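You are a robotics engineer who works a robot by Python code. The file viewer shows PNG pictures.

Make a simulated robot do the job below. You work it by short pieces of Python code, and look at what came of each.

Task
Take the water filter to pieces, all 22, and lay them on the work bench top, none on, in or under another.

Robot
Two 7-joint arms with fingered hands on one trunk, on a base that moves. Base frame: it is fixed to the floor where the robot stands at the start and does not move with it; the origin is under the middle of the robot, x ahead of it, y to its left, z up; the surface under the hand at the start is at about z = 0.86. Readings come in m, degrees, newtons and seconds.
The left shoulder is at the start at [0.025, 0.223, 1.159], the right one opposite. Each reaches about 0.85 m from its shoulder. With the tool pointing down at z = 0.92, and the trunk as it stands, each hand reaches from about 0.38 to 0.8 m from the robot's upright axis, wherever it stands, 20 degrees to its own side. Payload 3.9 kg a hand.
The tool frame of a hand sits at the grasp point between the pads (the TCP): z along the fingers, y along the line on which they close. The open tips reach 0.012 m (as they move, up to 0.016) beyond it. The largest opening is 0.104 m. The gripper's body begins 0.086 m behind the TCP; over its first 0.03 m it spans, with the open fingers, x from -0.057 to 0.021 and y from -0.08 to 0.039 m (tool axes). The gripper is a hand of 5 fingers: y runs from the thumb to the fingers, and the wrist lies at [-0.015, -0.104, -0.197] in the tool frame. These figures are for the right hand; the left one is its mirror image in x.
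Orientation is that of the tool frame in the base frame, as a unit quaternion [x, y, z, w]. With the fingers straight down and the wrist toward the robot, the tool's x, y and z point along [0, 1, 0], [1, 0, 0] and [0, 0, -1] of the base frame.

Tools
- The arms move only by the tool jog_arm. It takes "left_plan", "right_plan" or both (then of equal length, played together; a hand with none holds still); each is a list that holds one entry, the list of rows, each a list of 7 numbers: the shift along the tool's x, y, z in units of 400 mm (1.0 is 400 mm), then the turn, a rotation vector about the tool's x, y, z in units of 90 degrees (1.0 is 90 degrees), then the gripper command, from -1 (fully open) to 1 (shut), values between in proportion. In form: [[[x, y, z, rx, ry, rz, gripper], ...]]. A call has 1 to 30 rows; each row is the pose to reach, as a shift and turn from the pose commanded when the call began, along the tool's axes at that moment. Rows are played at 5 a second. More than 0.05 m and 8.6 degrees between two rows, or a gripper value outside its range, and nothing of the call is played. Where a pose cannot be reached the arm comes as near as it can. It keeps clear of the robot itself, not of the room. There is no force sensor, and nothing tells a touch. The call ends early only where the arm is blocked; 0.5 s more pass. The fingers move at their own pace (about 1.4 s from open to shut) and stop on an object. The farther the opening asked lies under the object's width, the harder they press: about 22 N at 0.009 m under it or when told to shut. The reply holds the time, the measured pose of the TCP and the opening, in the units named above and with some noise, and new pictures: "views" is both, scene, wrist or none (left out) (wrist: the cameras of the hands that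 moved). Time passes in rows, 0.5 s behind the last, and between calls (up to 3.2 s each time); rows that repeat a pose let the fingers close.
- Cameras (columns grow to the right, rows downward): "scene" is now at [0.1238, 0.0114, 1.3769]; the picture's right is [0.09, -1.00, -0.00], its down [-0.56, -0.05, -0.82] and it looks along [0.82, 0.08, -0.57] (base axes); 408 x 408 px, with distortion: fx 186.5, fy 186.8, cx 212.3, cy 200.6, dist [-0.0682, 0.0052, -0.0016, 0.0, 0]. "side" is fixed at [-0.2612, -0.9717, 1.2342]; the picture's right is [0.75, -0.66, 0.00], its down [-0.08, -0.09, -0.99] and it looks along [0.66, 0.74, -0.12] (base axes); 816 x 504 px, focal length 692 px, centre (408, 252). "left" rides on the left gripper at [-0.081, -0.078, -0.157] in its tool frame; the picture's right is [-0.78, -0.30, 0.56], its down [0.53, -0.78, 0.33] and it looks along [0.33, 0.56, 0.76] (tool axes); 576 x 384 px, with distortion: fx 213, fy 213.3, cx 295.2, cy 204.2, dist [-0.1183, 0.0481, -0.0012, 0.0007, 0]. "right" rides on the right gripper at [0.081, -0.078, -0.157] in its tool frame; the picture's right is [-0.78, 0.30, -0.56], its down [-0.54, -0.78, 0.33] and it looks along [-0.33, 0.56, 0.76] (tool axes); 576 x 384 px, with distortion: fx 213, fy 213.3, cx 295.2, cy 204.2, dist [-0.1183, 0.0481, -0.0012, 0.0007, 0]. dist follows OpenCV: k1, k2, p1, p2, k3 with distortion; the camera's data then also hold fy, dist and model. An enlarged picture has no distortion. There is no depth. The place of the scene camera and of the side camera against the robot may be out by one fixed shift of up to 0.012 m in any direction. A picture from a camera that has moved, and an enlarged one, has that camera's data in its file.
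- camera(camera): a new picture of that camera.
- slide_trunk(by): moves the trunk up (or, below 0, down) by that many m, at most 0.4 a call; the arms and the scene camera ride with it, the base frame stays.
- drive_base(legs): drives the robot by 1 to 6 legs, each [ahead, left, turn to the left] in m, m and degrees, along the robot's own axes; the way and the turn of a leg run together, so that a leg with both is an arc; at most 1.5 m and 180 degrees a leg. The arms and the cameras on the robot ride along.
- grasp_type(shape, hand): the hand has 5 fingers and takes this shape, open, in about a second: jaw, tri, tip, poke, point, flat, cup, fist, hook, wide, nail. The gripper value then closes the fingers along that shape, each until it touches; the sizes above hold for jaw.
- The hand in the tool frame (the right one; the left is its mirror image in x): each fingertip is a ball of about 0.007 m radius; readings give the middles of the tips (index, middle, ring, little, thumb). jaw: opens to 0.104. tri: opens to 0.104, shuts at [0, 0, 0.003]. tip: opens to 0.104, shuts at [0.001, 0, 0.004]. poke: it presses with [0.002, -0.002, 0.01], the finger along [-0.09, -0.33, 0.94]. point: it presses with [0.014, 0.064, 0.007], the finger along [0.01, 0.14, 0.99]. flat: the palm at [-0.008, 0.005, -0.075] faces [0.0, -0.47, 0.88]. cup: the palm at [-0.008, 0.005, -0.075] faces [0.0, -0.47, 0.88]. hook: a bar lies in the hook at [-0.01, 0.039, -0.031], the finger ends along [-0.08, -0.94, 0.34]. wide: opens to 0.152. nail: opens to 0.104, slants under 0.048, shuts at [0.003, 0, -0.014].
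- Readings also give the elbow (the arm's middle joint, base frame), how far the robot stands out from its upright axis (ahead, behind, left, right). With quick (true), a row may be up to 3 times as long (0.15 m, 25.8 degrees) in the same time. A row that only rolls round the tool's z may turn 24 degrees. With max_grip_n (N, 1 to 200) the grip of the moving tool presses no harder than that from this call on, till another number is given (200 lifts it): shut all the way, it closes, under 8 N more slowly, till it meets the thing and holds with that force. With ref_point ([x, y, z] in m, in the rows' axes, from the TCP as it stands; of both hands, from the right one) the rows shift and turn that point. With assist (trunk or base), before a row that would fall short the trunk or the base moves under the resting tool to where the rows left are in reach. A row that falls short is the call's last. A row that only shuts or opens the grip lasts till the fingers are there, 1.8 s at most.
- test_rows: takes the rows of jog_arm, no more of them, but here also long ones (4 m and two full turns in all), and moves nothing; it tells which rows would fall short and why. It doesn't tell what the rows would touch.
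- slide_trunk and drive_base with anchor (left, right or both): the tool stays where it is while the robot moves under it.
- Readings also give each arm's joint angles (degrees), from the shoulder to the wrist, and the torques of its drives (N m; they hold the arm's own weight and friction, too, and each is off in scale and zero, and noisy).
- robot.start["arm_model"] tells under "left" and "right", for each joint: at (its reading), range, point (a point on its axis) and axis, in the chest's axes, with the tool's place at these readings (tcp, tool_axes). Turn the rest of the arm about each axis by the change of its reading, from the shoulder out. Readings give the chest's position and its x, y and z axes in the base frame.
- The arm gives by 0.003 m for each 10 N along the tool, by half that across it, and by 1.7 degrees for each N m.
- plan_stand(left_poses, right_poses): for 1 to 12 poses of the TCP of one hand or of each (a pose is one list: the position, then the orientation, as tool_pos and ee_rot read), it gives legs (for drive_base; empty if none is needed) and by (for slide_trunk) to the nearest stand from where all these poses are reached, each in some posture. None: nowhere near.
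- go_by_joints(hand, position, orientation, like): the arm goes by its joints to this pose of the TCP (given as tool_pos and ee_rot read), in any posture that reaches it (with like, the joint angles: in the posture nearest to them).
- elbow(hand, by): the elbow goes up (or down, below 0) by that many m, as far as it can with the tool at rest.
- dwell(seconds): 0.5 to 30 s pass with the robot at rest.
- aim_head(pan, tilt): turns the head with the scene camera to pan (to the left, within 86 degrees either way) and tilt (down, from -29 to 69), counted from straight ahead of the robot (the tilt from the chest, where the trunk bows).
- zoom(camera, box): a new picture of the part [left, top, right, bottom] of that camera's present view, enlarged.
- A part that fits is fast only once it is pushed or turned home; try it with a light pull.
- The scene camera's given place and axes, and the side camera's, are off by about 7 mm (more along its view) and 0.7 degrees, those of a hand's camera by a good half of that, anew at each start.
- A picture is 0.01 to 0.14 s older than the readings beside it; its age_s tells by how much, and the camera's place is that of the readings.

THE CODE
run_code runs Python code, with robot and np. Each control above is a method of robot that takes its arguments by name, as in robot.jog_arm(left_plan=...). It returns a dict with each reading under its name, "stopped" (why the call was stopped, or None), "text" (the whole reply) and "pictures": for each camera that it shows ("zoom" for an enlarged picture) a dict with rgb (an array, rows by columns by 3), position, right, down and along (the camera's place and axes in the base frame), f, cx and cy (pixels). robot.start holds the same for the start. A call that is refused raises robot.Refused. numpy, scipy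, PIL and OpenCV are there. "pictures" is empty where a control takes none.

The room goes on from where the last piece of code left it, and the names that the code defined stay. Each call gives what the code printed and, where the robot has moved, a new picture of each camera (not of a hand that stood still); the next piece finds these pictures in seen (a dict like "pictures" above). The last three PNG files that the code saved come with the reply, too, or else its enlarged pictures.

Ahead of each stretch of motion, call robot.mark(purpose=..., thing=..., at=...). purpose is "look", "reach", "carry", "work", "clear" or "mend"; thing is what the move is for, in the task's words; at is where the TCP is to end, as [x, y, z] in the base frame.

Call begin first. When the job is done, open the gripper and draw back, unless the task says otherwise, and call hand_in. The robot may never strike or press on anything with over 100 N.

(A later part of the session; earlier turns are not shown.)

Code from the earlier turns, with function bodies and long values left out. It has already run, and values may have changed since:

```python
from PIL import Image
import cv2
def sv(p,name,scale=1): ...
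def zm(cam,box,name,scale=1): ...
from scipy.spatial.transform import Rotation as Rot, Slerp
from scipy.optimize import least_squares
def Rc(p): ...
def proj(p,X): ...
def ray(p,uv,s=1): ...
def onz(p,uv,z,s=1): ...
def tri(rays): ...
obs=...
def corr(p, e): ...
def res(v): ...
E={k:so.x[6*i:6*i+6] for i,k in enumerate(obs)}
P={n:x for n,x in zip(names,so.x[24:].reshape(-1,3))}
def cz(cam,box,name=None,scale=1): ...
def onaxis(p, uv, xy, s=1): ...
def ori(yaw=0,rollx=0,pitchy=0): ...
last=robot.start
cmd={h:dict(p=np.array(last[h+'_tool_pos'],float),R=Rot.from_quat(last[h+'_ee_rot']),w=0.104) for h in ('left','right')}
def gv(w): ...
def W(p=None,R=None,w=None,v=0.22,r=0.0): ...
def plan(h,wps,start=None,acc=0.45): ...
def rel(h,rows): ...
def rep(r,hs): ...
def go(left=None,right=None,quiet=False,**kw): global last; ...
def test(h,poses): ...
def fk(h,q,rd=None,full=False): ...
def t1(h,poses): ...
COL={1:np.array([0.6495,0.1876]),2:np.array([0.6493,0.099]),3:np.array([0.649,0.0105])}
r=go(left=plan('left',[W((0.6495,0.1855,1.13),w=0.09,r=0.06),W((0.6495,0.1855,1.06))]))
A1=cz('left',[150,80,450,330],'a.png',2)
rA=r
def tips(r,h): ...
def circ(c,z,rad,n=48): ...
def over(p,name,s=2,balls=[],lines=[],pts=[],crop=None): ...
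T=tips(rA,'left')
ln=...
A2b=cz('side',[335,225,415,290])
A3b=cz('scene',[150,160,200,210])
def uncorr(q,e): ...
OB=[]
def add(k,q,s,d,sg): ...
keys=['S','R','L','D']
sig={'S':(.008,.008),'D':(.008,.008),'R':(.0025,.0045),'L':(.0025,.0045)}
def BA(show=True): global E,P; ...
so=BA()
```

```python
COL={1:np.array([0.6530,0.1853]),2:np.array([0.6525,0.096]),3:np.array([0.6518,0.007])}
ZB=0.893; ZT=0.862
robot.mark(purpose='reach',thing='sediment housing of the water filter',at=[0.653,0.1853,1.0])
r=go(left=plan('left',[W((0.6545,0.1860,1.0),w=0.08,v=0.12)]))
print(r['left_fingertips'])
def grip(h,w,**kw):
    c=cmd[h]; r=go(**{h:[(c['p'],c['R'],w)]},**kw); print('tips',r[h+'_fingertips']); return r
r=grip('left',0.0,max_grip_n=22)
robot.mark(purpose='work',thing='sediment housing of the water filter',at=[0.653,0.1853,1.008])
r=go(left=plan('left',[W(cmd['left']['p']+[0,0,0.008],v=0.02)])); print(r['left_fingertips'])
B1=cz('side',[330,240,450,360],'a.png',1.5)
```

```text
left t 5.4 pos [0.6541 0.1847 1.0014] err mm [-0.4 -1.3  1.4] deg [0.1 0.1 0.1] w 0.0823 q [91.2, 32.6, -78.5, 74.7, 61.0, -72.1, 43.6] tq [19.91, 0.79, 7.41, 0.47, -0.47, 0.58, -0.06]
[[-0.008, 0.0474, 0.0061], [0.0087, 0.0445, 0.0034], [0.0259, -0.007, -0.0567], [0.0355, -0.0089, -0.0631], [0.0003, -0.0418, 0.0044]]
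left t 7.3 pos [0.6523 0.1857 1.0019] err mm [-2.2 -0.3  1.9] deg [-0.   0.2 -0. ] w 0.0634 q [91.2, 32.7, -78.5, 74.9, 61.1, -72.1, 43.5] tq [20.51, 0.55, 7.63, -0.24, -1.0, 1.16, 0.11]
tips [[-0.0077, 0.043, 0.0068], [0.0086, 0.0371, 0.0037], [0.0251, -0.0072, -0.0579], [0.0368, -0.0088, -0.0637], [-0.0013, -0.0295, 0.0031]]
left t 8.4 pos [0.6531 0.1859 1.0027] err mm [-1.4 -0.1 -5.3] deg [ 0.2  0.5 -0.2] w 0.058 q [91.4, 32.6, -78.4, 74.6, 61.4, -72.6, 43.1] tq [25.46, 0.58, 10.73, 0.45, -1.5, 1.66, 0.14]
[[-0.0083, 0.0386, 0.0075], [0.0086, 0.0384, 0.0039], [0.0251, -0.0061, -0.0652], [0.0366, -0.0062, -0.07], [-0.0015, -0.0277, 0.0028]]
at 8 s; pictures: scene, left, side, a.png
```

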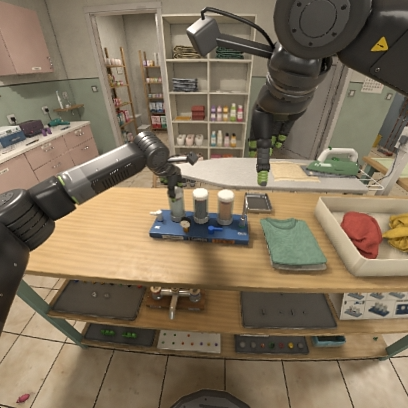

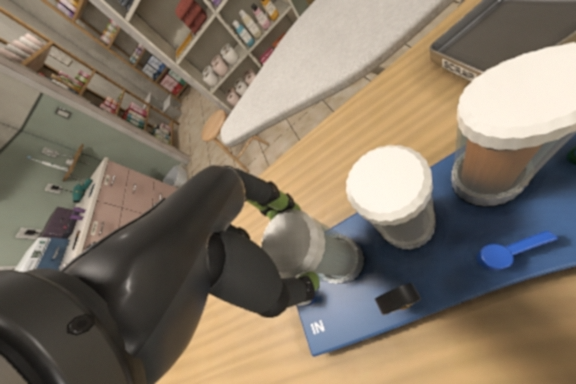

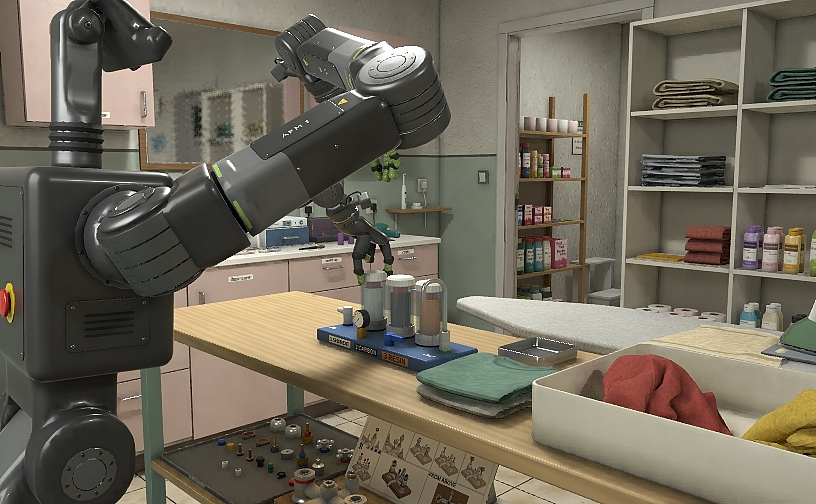

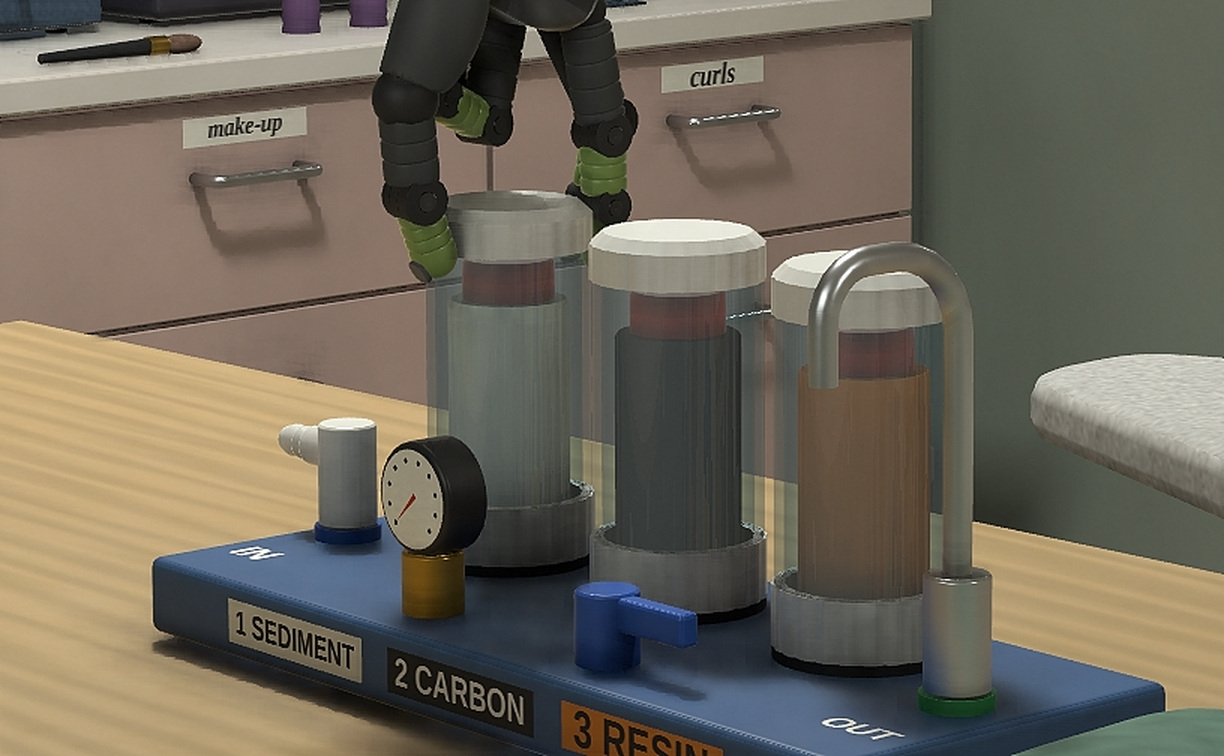

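```python
def jac(h,q,rd=None):
    p0,Ra=fk(h,q,rd); J=np.zeros((6,7))
    for i in range(7):
        qq=list(q); qq[i]+=0.1; p,Rb=fk(h,qq,rd)
        J[:3,i]=(p-p0)/np.radians(.1); J[3:,i]=Rot.from_matrix(Rb@Ra.T).as_rotvec()/np.radians(.1)
    return J
def force(h,r1,t0):
    J=jac(h,r1[h+'_joint angles'],r1); dt=np.array(r1[h+'_joint torques'])-np.array(t0)
    w=1/np.array([1,1,.6,.6,.15,.15,.1])
    F=np.linalg.lstsq((J[:3].T)*w[:,None],dt*w,rcond=None)[0]
    return np.round(F,1)
print(jac('left',last['left_joint angles']))
print(force('left',last,[20.51, 0.55, 7.63, -0.24, -1.0, 1.16, 0.11]),force('left',last,[19.91, 0.79, 7.41, 0.47, -0.47, 0.58, -0.06]))
T=tips(last,'left')
ln=[circ(COL[i],1.0135,0.029) for i in COL]+[circ(COL[i],1.0188,0.024) for i in COL]
B2=cz('left',[220,150,400,310]); over(B2,'a.png',2,T[[0,1,4]],ln)
B3=cz('side',[335,245,415,310]); over(B3,'b.png',1.5,T[[0,1,4]],ln)
B4=cz('scene',[150,170,200,220]); over(B4,'c.png',2,T[[0,1,4]],ln)
```

```text
[[ 0.1512  0.0369  0.0825 -0.1693 -0.1321  0.1385  0.0121]
 [-0.0002  0.6298 -0.1124 -0.3211 -0.1641 -0.1508 -0.0353]
 [ 0.6258 -0.0009  0.3687  0.0415 -0.0558  0.0831  0.0089]
 [-0.      0.0288 -0.8421  0.0801 -0.7378 -0.5501 -0.5939]
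 [-1.     -0.0003 -0.5387 -0.1692  0.6526 -0.7295 -0.0005]
 [-0.0003  0.9996  0.0242 -0.9823 -0.1726 -0.4065  0.8045]]
[-0.9  0.5  8.6] [3.5 0.2 8.3]
at 8 s; pictures: a.png, b.png, c.png
```

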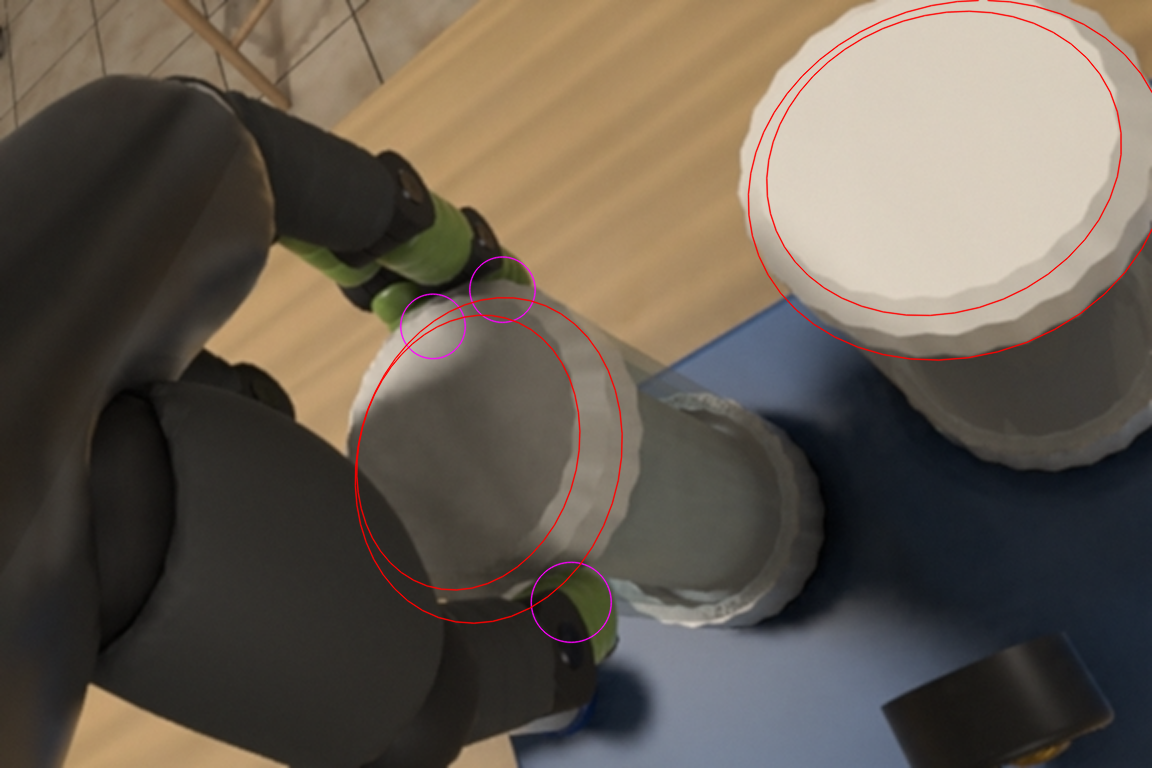

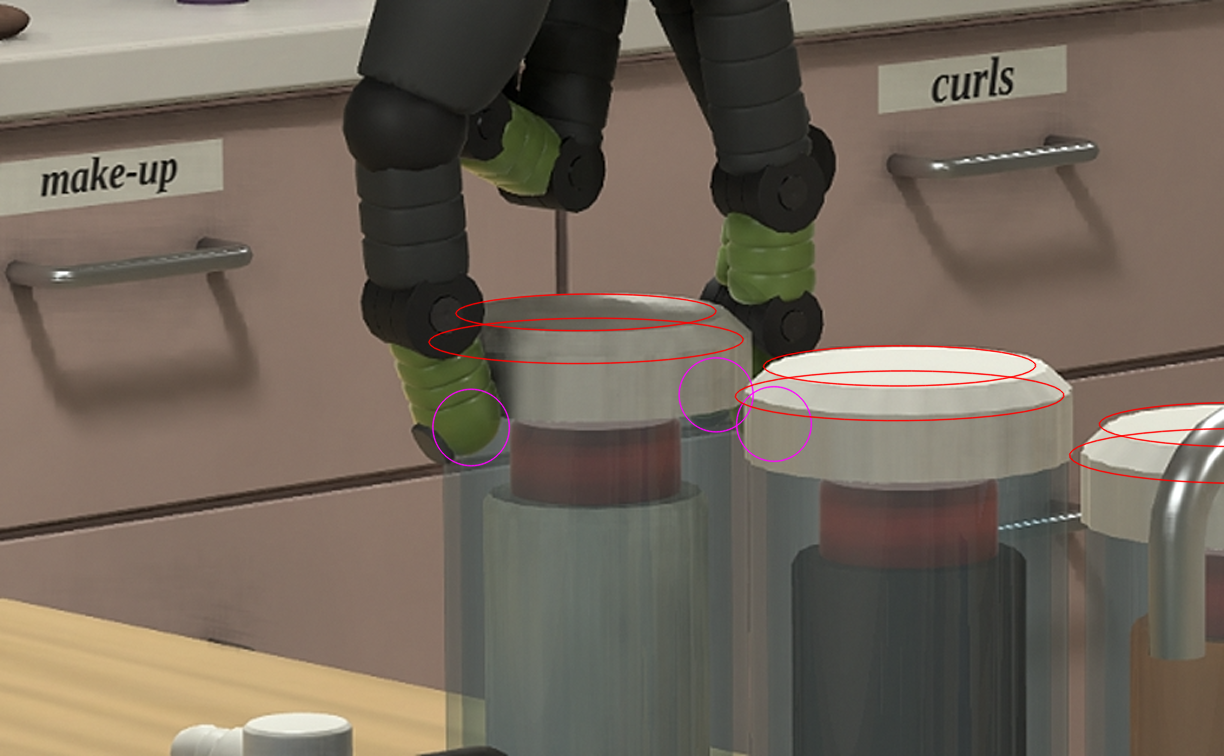

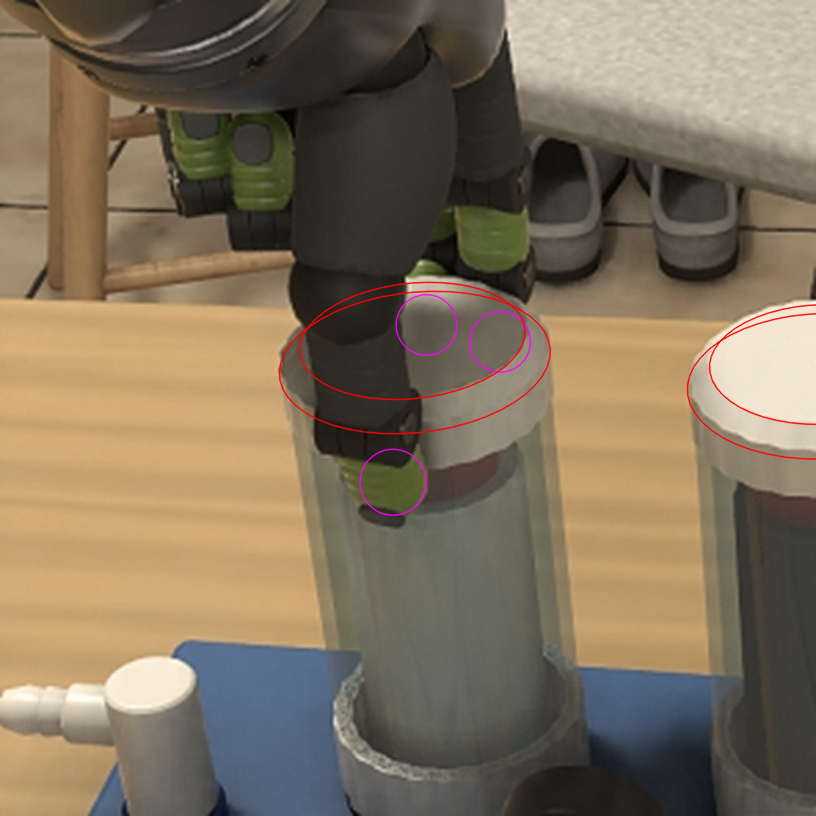

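```python
t0=[20.51, 0.55, 7.63, -0.24, -1.0, 1.16, 0.11]
r=go(left=plan('left',[W(cmd['left']['p']+[0,0,0.006],v=0.02)])); print(r['left_fingertips'],force('left',r,t0))
B1n=cz('side',[330,240,450,360],'a.png',1.5)
print(r['robot x, y, heading'])
```

```text
left t 9.3 pos [0.6537 0.1843 1.0073] err mm [-0.8 -1.7 -6.7] deg [-0.   0.2 -0.2] w 0.0566 q [91.7, 32.7, -78.1, 75.3, 61.4, -73.0, 43.5] tq [32.82, 1.05, 14.9, 0.77, -1.85, 2.16, 0.17]
[[-0.0083, 0.0386, 0.0075], [0.0087, 0.0389, 0.0048], [0.0247, -0.0045, -0.0662], [0.0376, -0.006, -0.0712], [-0.0013, -0.0264, 0.0025]] [-3.9  1.3 20.7]
[0.0011, -0.0004, 0.3]
at 9 s; pictures: scene, left, side, a.png
```

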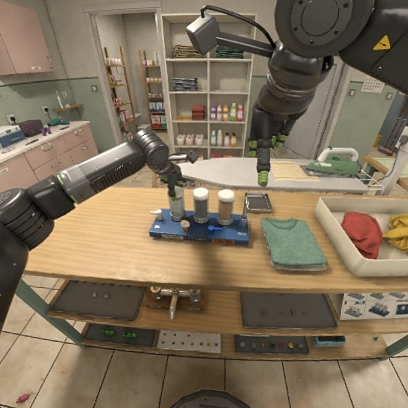

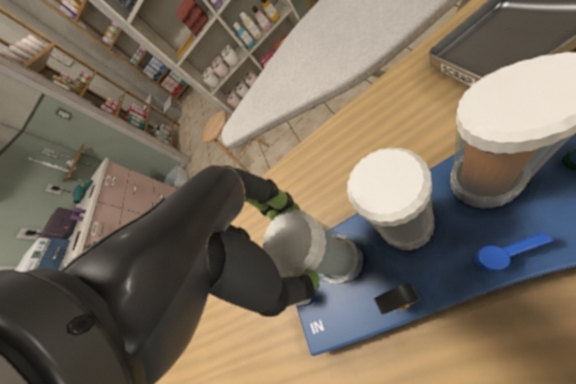

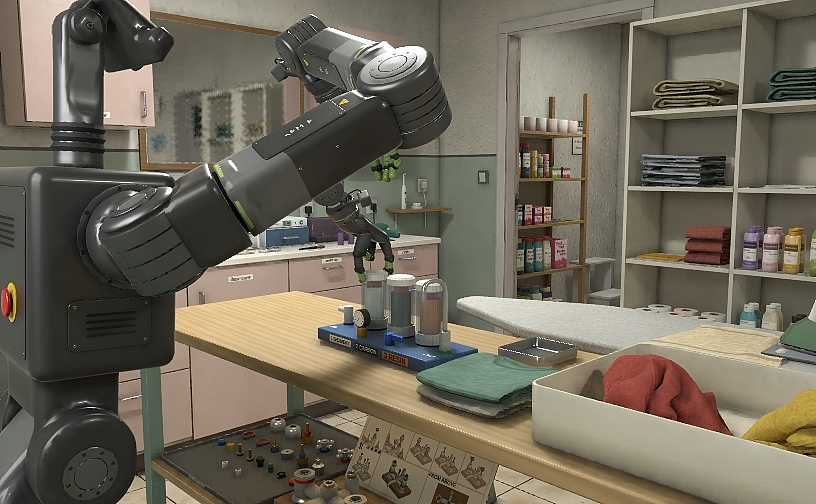

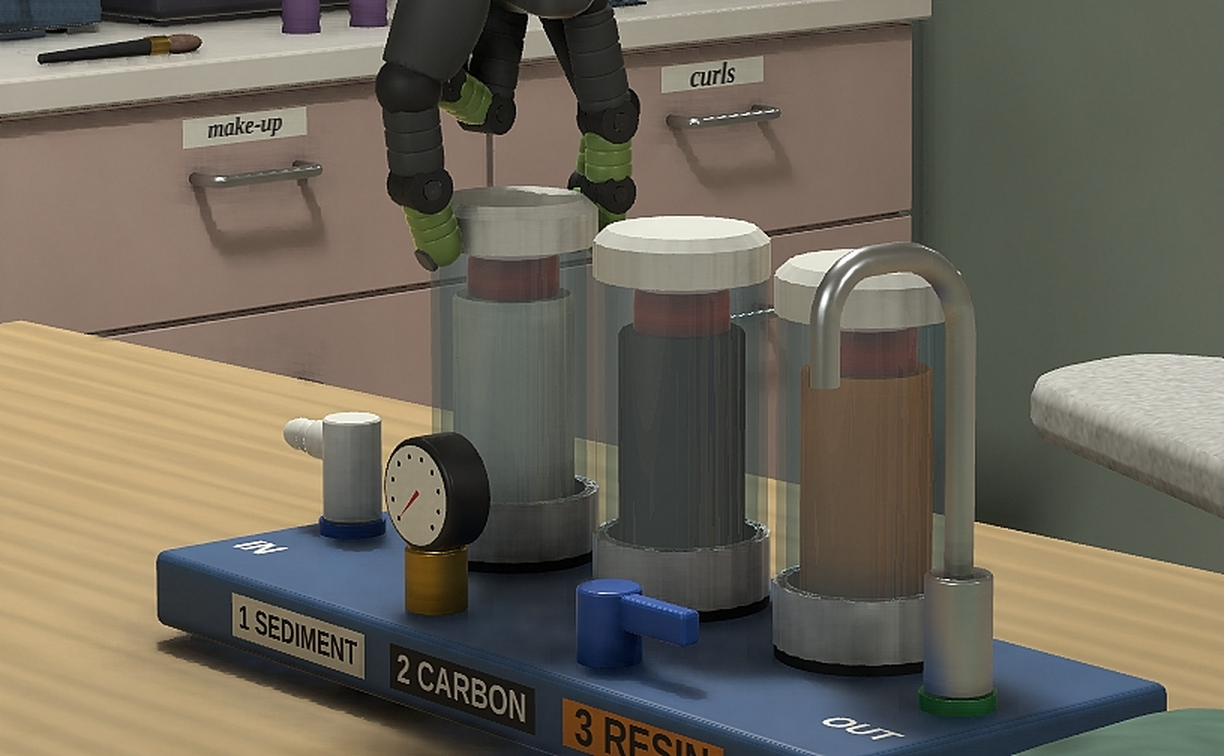

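```python
def turn_rows(h,axis,ang,dz=0,step=8.0,start=None):
    c=start or cmd[h]; n=max(1,int(np.ceil(abs(ang)/step))); rows=[]; ax=np.array([axis[0],axis[1],0])
    for k in range(1,n+1):
        Q=Rot.from_euler('z',ang*k/n,degrees=True); rows.append((ax+Q.apply(c['p']-ax)+[0,0,dz*k/n],Q*c['R'],c['w']))
    return rows
for yaw in (-120,-90,-60,30,60,90): print(yaw,t1('left',[((0.655,0.185,1.003),ori(yaw*k/4)) for k in range(1,5)]))
robot.mark(purpose='work',thing='sediment housing of the water filter',at=[0.655,0.182,1.003])
r=go(left=plan('left',[W((0.6545,0.186,1.003),v=0.04)])); print(force('left',r,t0)); tq0=r['left_joint torques']
B5=cz('left',[220,150,400,310],'b.png',1.5)
r=go(left=turn_rows('left',(0.660,0.186),30,step=6)); print(r['left_fingertips'],force('left',r,t0))
B1n=cz('side',[330,240,450,360],'a.png',1.5)
B6=cz('left',[220,150,400,310],'c.png',1.5)
```

```text
-120 left hand would fall short: row 3, 4 (row 3: the arm is stretched; short by 0.002 m and 8.0 degrees; no clear posture reaches the last pose from here; it does with the base 0.1 m ahead and 0.0 to the 
-90 left hand would fall short: row 4 (row 4: the arm is stretched; short by 0.002 m and 8.0 degrees; the last pose is in reach with the trunk moved by -0.1 m; with assist the robot looks for a place from
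-60 every row is in reach
30 every row is in reach
60 every row is in reach
90 every row is in reach
left t 10.1 pos [0.6542 0.1844 1.005 ] err mm [-0.3 -1.6  2. ] deg [-0.3 -0.2  0. ] w 0.0545 q [91.1, 32.8, -77.9, 75.3, 60.8, -72.3, 43.6] tq [23.29, -0.05, 9.88, 1.07, -0.56, 1.01, 0.09]
[-5.6 -0.4  6.4]
left t 11.5 pos [0.6546 0.1831 1.0032] err mm [-0.6 -0.1  0.2] deg [ 0.1 -0.   0.1] w 0.055 q [92.8, 24.8, -81.2, 70.3, 51.4, -88.0, 73.5] tq [20.16, -1.36, 6.24, 0.19, -0.46, 0.31, -0.01]
[[-0.0067, 0.04, 0.0069], [0.0107, 0.038, 0.0049], [0.0247, -0.0045, -0.0662], [0.0376, -0.006, -0.0712], [-0.005, -0.0256, 0.0041]] [-4.7  0.4 -0.6]
at 12 s; pictures: scene, left, side, b.png, a.png, c.png
```

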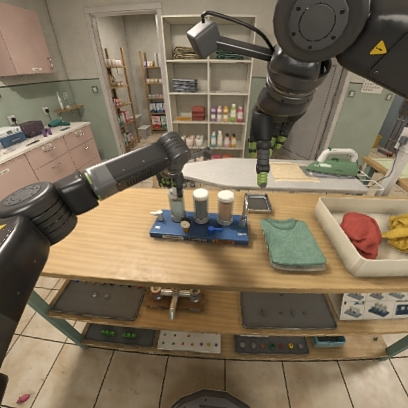

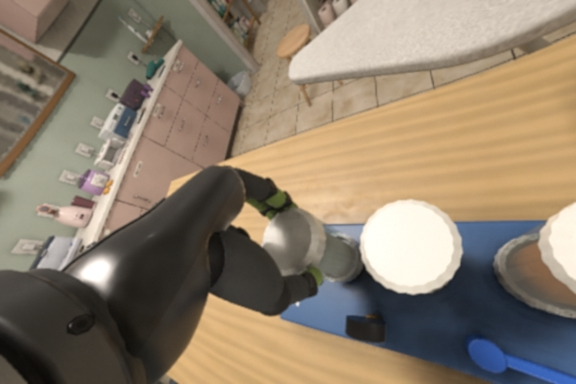

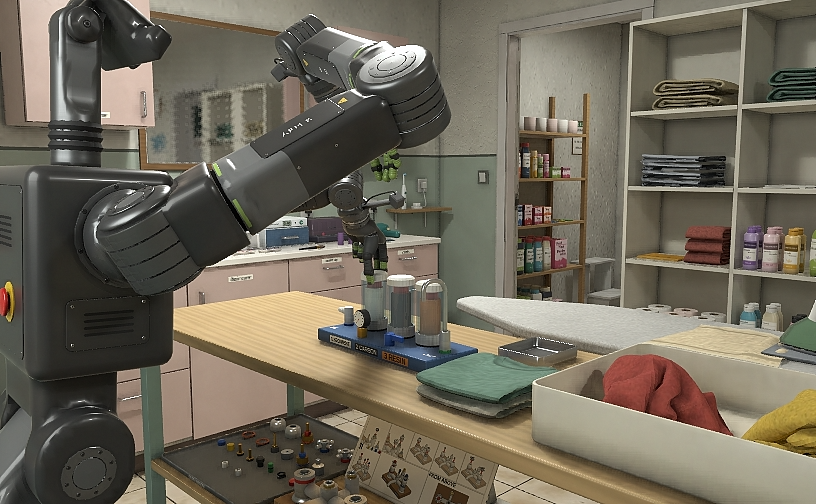

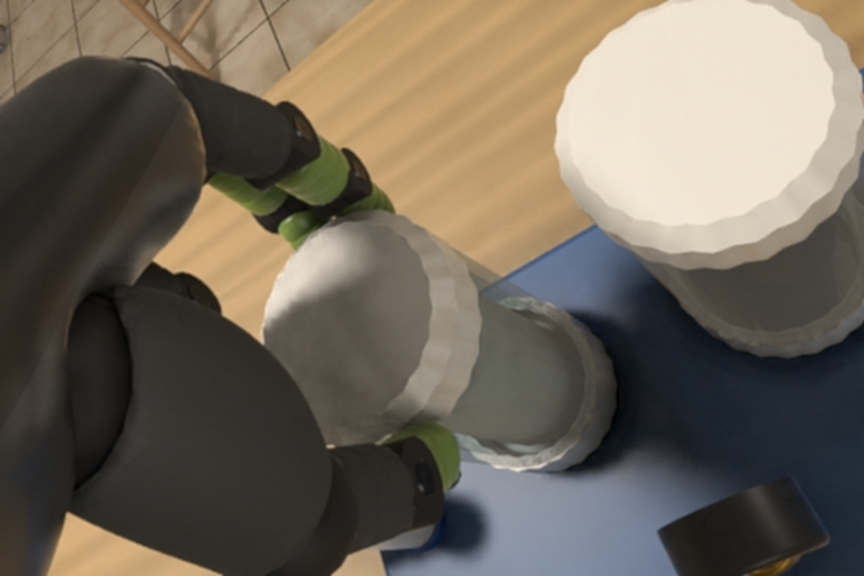

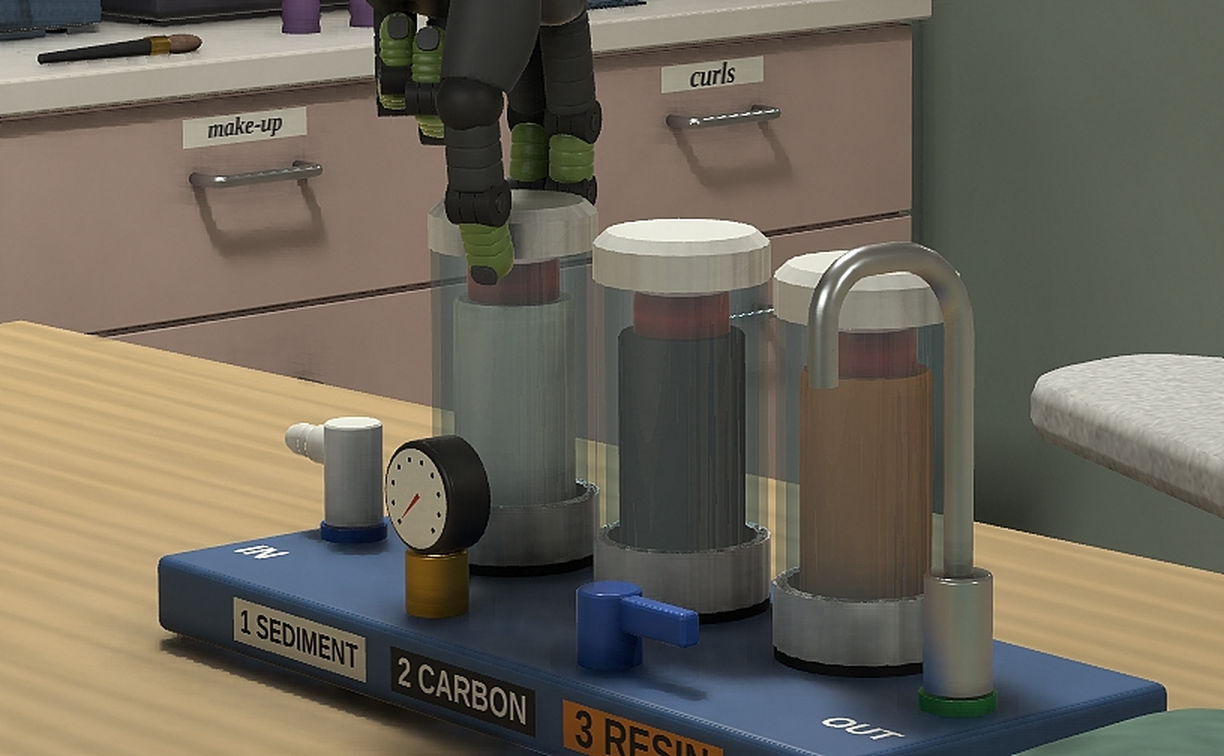

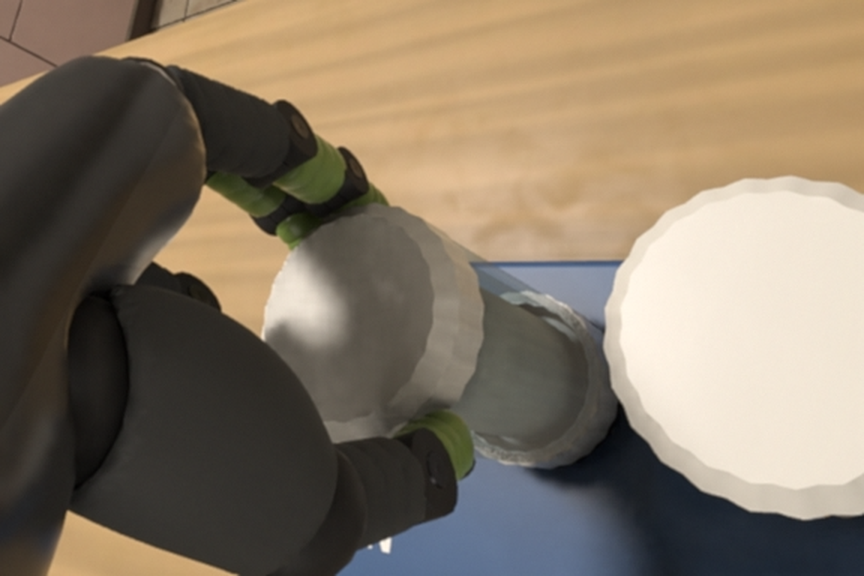

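```python
def zmz(name='a.png',box=[330,240,450,360],s=1.0): return cz('side',box,name,s)
r=go(left=turn_rows('left',(0.660,0.186),30,dz=0.005,step=6)); print(r['left_fingertips'],force('left',r,t0))
B1n=cz('side',[330,240,450,360],'a.png',1.5)
B6=cz('left',[220,150,400,310],'c.png',1.5)
```

```text
left t 13.1 pos [0.6588 0.1796 1.0055] err mm [ 1.6 -1.6 -2.5] deg [ 0.   0.1 -0. ] w 0.0546 q [94.2, 13.2, -82.4, 54.2, 49.2, -102.0, 94.5] tq [27.41, 0.54, 7.48, 0.64, -1.79, -0.42, 0.08]
[[-0.0081, 0.0399, 0.0059], [0.0092, 0.0399, 0.0051], [0.0247, -0.0045, -0.0662], [0.0376, -0.006, -0.0712], [-0.0017, -0.0262, 0.0029]] [-7.   2.4 11.5]
at 13 s; pictures: scene, left, side, a.png, c.png
```

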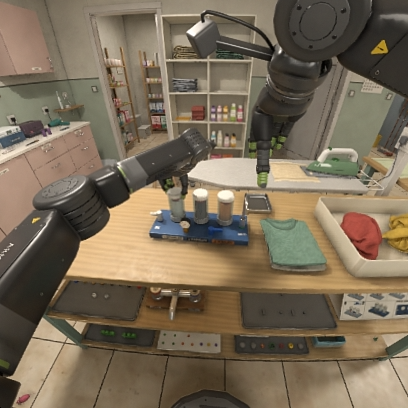

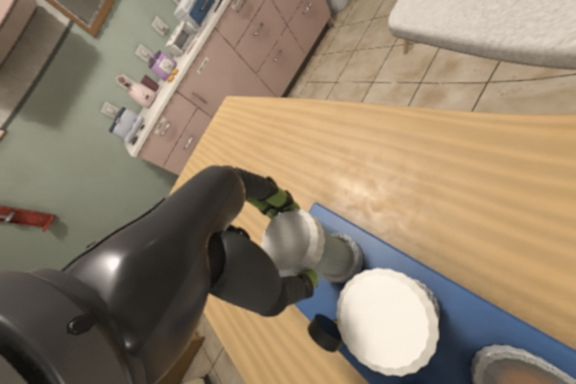

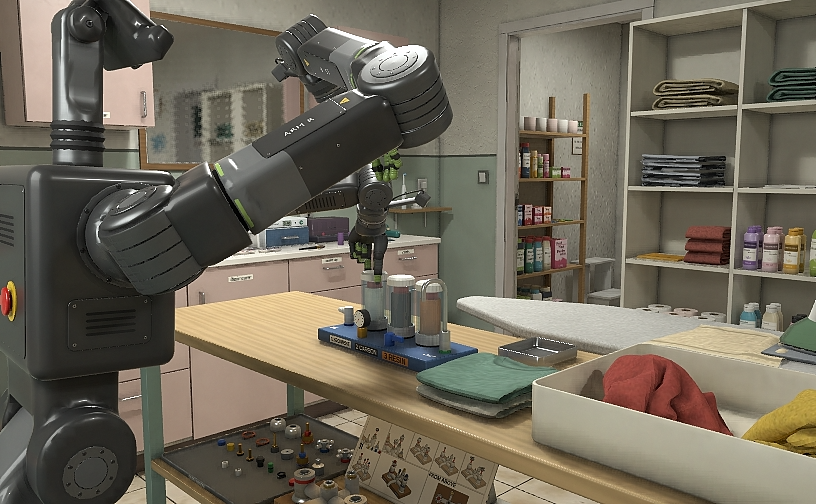

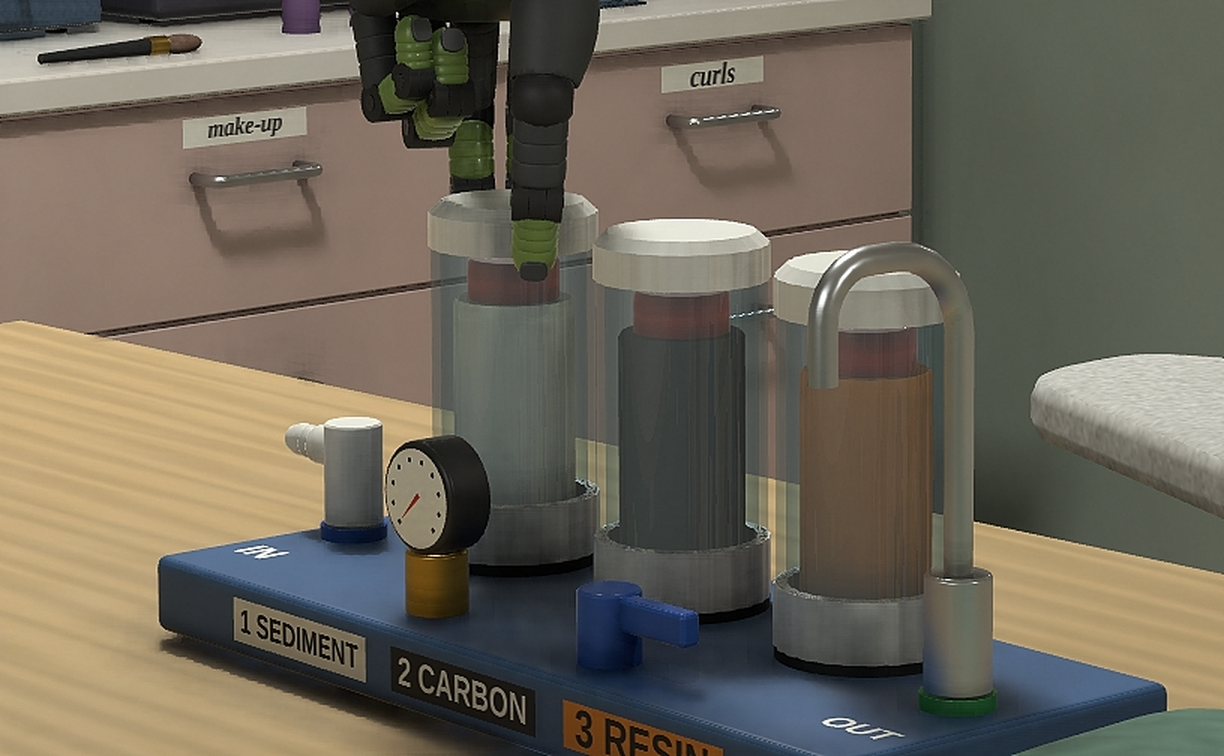

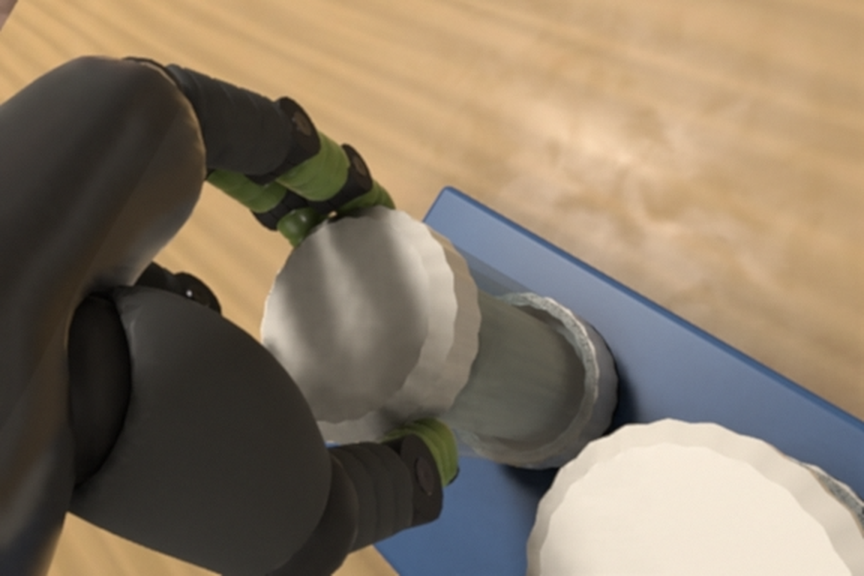

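```python
def prof(p,x0,x1,y0,y1): return np.asarray(p['rgb'],float)[y0:y1,x0:x1].mean((1,2))
for p,dx in ((B1,0),(B1n,3)):
    print(p['cx'],p['cy'],p['f'])
    print(np.round(prof(p,335+dx,350+dx,368,390)))
    print(np.round(prof(p,335+dx,350+dx,330,346)))
    print(np.round(prof(p,445+dx,460+dx,398,420)))
a=np.asarray(B1['rgb'])[300:400,270:420]; b=np.asarray(B1n['rgb'])[300:400,273:423]
Image.fromarray(np.hstack([a,b]).astype(np.uint8)).resize((1500,500),Image.BICUBIC).save('a.png')
a=cz('scene',[160,200,200,235],'b.png',2)
```

```text
483.6 50.4 2907.9
[41. 41. 38. 37. 36. 35. 34. 35. 30. 37.  4.  2.  2.  3.  2.  2.  0. 14. 21. 22. 25. 27.]
[66. 65. 65. 64. 63. 62. 62. 61. 79. 67. 52. 54. 56. 53. 54. 53.]
[ 70.  68.  68.  68.  67.  67.  78.  91. 101. 118. 120. 104.  83.  66.  64.  60.  52.  53.  53.  53.  52.  52.]
483.6 50.4 2907.9
[43. 40. 38. 36. 34. 33. 37. 34. 40.  2.  2.  3.  3.  3.  3.  2.  2. 23. 21. 24. 26. 28.]
[66. 66. 65. 64. 65. 61. 66. 72. 66. 64. 59. 65. 59. 62. 60. 59.]
[68. 66. 64. 63. 62. 60. 71. 72. 82. 94. 91. 84. 65. 60. 60. 53. 49. 50. 50. 51. 50. 51.]
at 13 s; pictures: a.png, b.png
```

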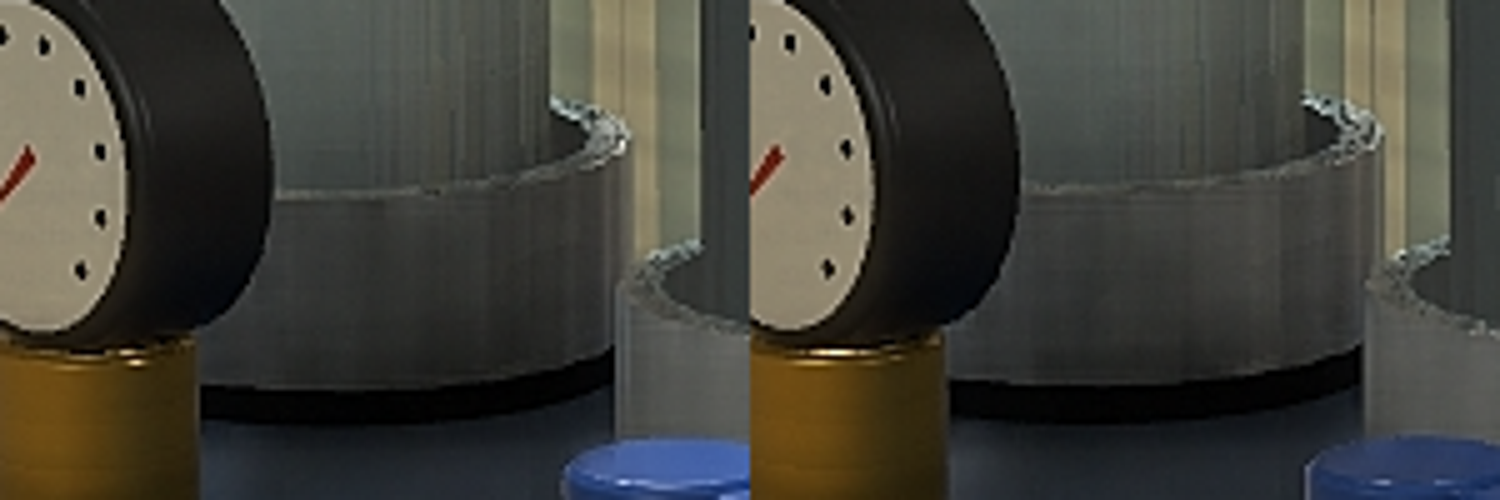

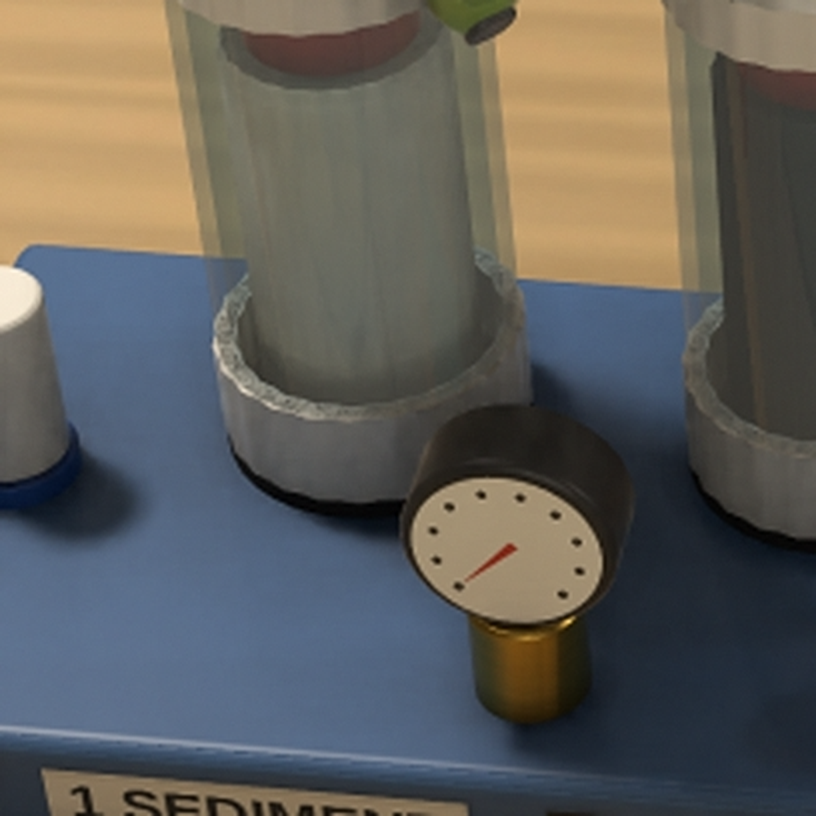

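```python
r=go(left=turn_rows('left',(0.660,0.186),30,dz=0.0,step=7.5)); print(r['left_fingertips'],force('left',r,t0),r['chest position'],r['chest axes'][0])
B2n=cz('side',[330,240,450,360],'a.png',1.5)
for p,dx in ((B2n,3),):
    print(np.round(prof(p,335+dx,350+dx,368,390)))
    print(np.round(prof(p,335+dx,350+dx,330,346)))
```

```text
left t 14.4 pos [0.6619 0.1814 1.0054] err mm [ 1.9  0.9 -2.6] deg [-0.2 -0.1 -2.7] w 0.0541 q [97.1, -11.8, -74.7, 3.5, 39.2, -101.1, 97.3] tq [27.97, -0.58, -0.84, 1.65, -1.73, -0.44, 0.07]
[[-0.0081, 0.0399, 0.0059], [0.0096, 0.0391, 0.0046], [0.0247, -0.0045, -0.0662], [0.0376, -0.006, -0.0712], [-0.0017, -0.0262, 0.0029]] [-7.3 -0.7 14.8] [-0.01, 0.0003, 1.1581] [0.9985, 0.0002, -0.0555]
[36. 34. 31. 30. 29. 26. 29. 29. 23.  0.  2.  2.  2.  2.  2.  2.  1. 22. 20. 23. 25. 27.]
[63. 62. 62. 61. 62. 57. 70. 67. 51. 55. 49. 55. 50. 49. 49. 48.]
at 14 s; pictures: scene, left, side, a.png
```

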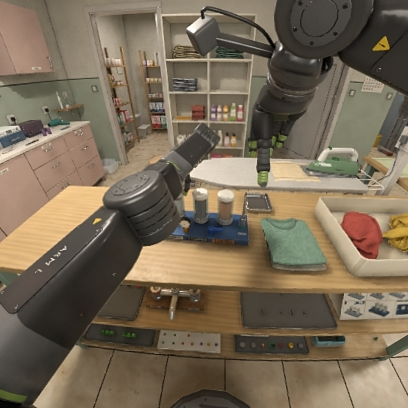

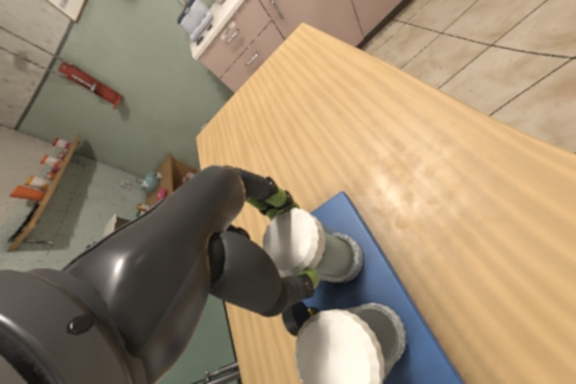

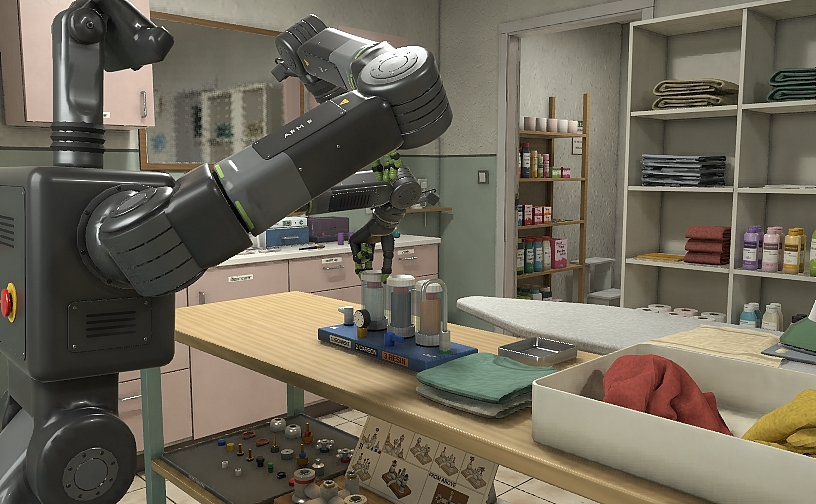

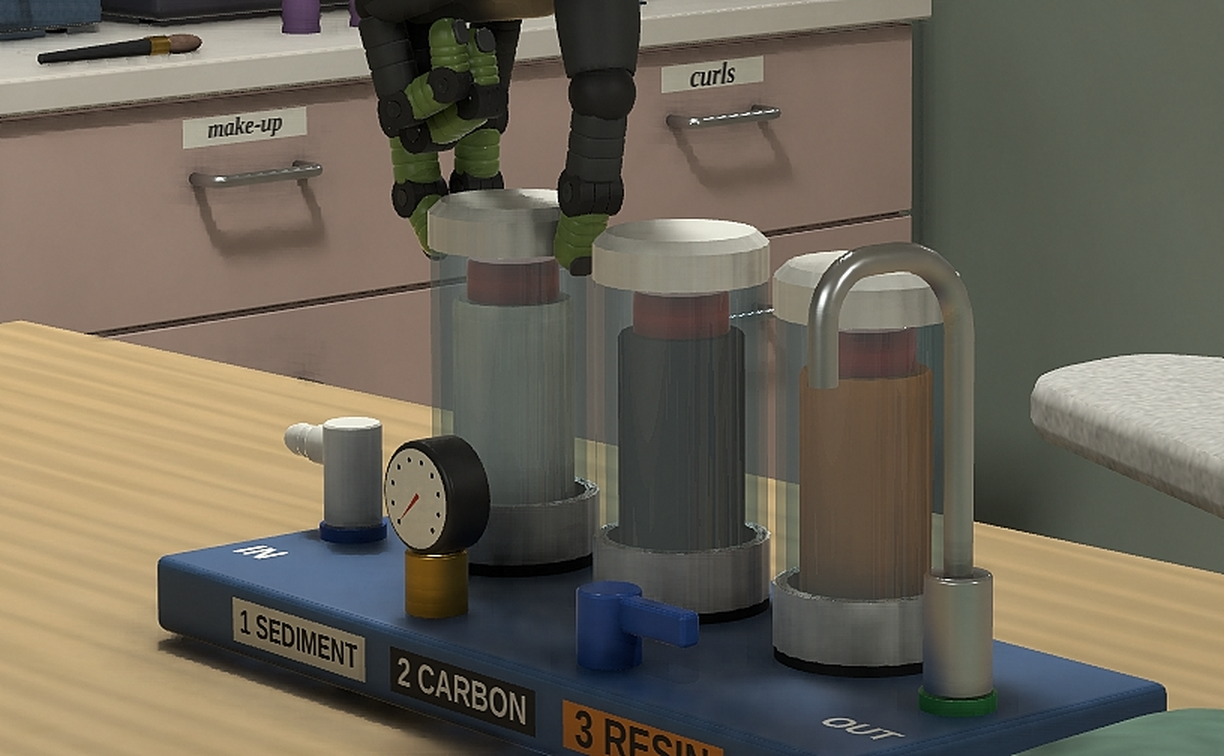

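```python
C90=cz('left',[230,150,480,384],'a.png',2); r90=last
sv(B6,'b.png',2); sv(B5,'c.png',2)
for p in (C90,B6,B5): print({k:v for k,v in p.items() if k!='rgb'})
```

```text
{'position': array([0.7362, 0.1029, 1.1583]), 'right': array([ 0.7617, -0.3442, -0.549 ]), 'down': array([-0.5767, -0.7462, -0.3323]), 'along': array([-0.2953,  0.5696, -0.7669]), 'f': 325.4, 'cx': 190.1, 'cy': 88.2, 'age_s': 0.042}
{'position': array([0.6893, 0.0776, 1.159 ]), 'right': array([ 0.5205, -0.6544, -0.5486]), 'down': array([-0.8539, -0.3994, -0.3339]), 'along': array([-0.0006,  0.6422, -0.7666]), 'f': 489.2, 'cx': 251.3, 'cy': 128.0, 'age_s': 0.051}
{'position': array([0.5812, 0.1065, 1.1594]), 'right': array([-0.3034, -0.7795, -0.548 ]), 'down': array([-0.7704,  0.5391, -0.3403]), 'along': array([ 0.5607,  0.3189, -0.7642]), 'f': 489.2, 'cx': 251.3, 'cy': 128.0, 'age_s': 0.056}
at 14 s; pictures: a.png, b.png, c.png
```

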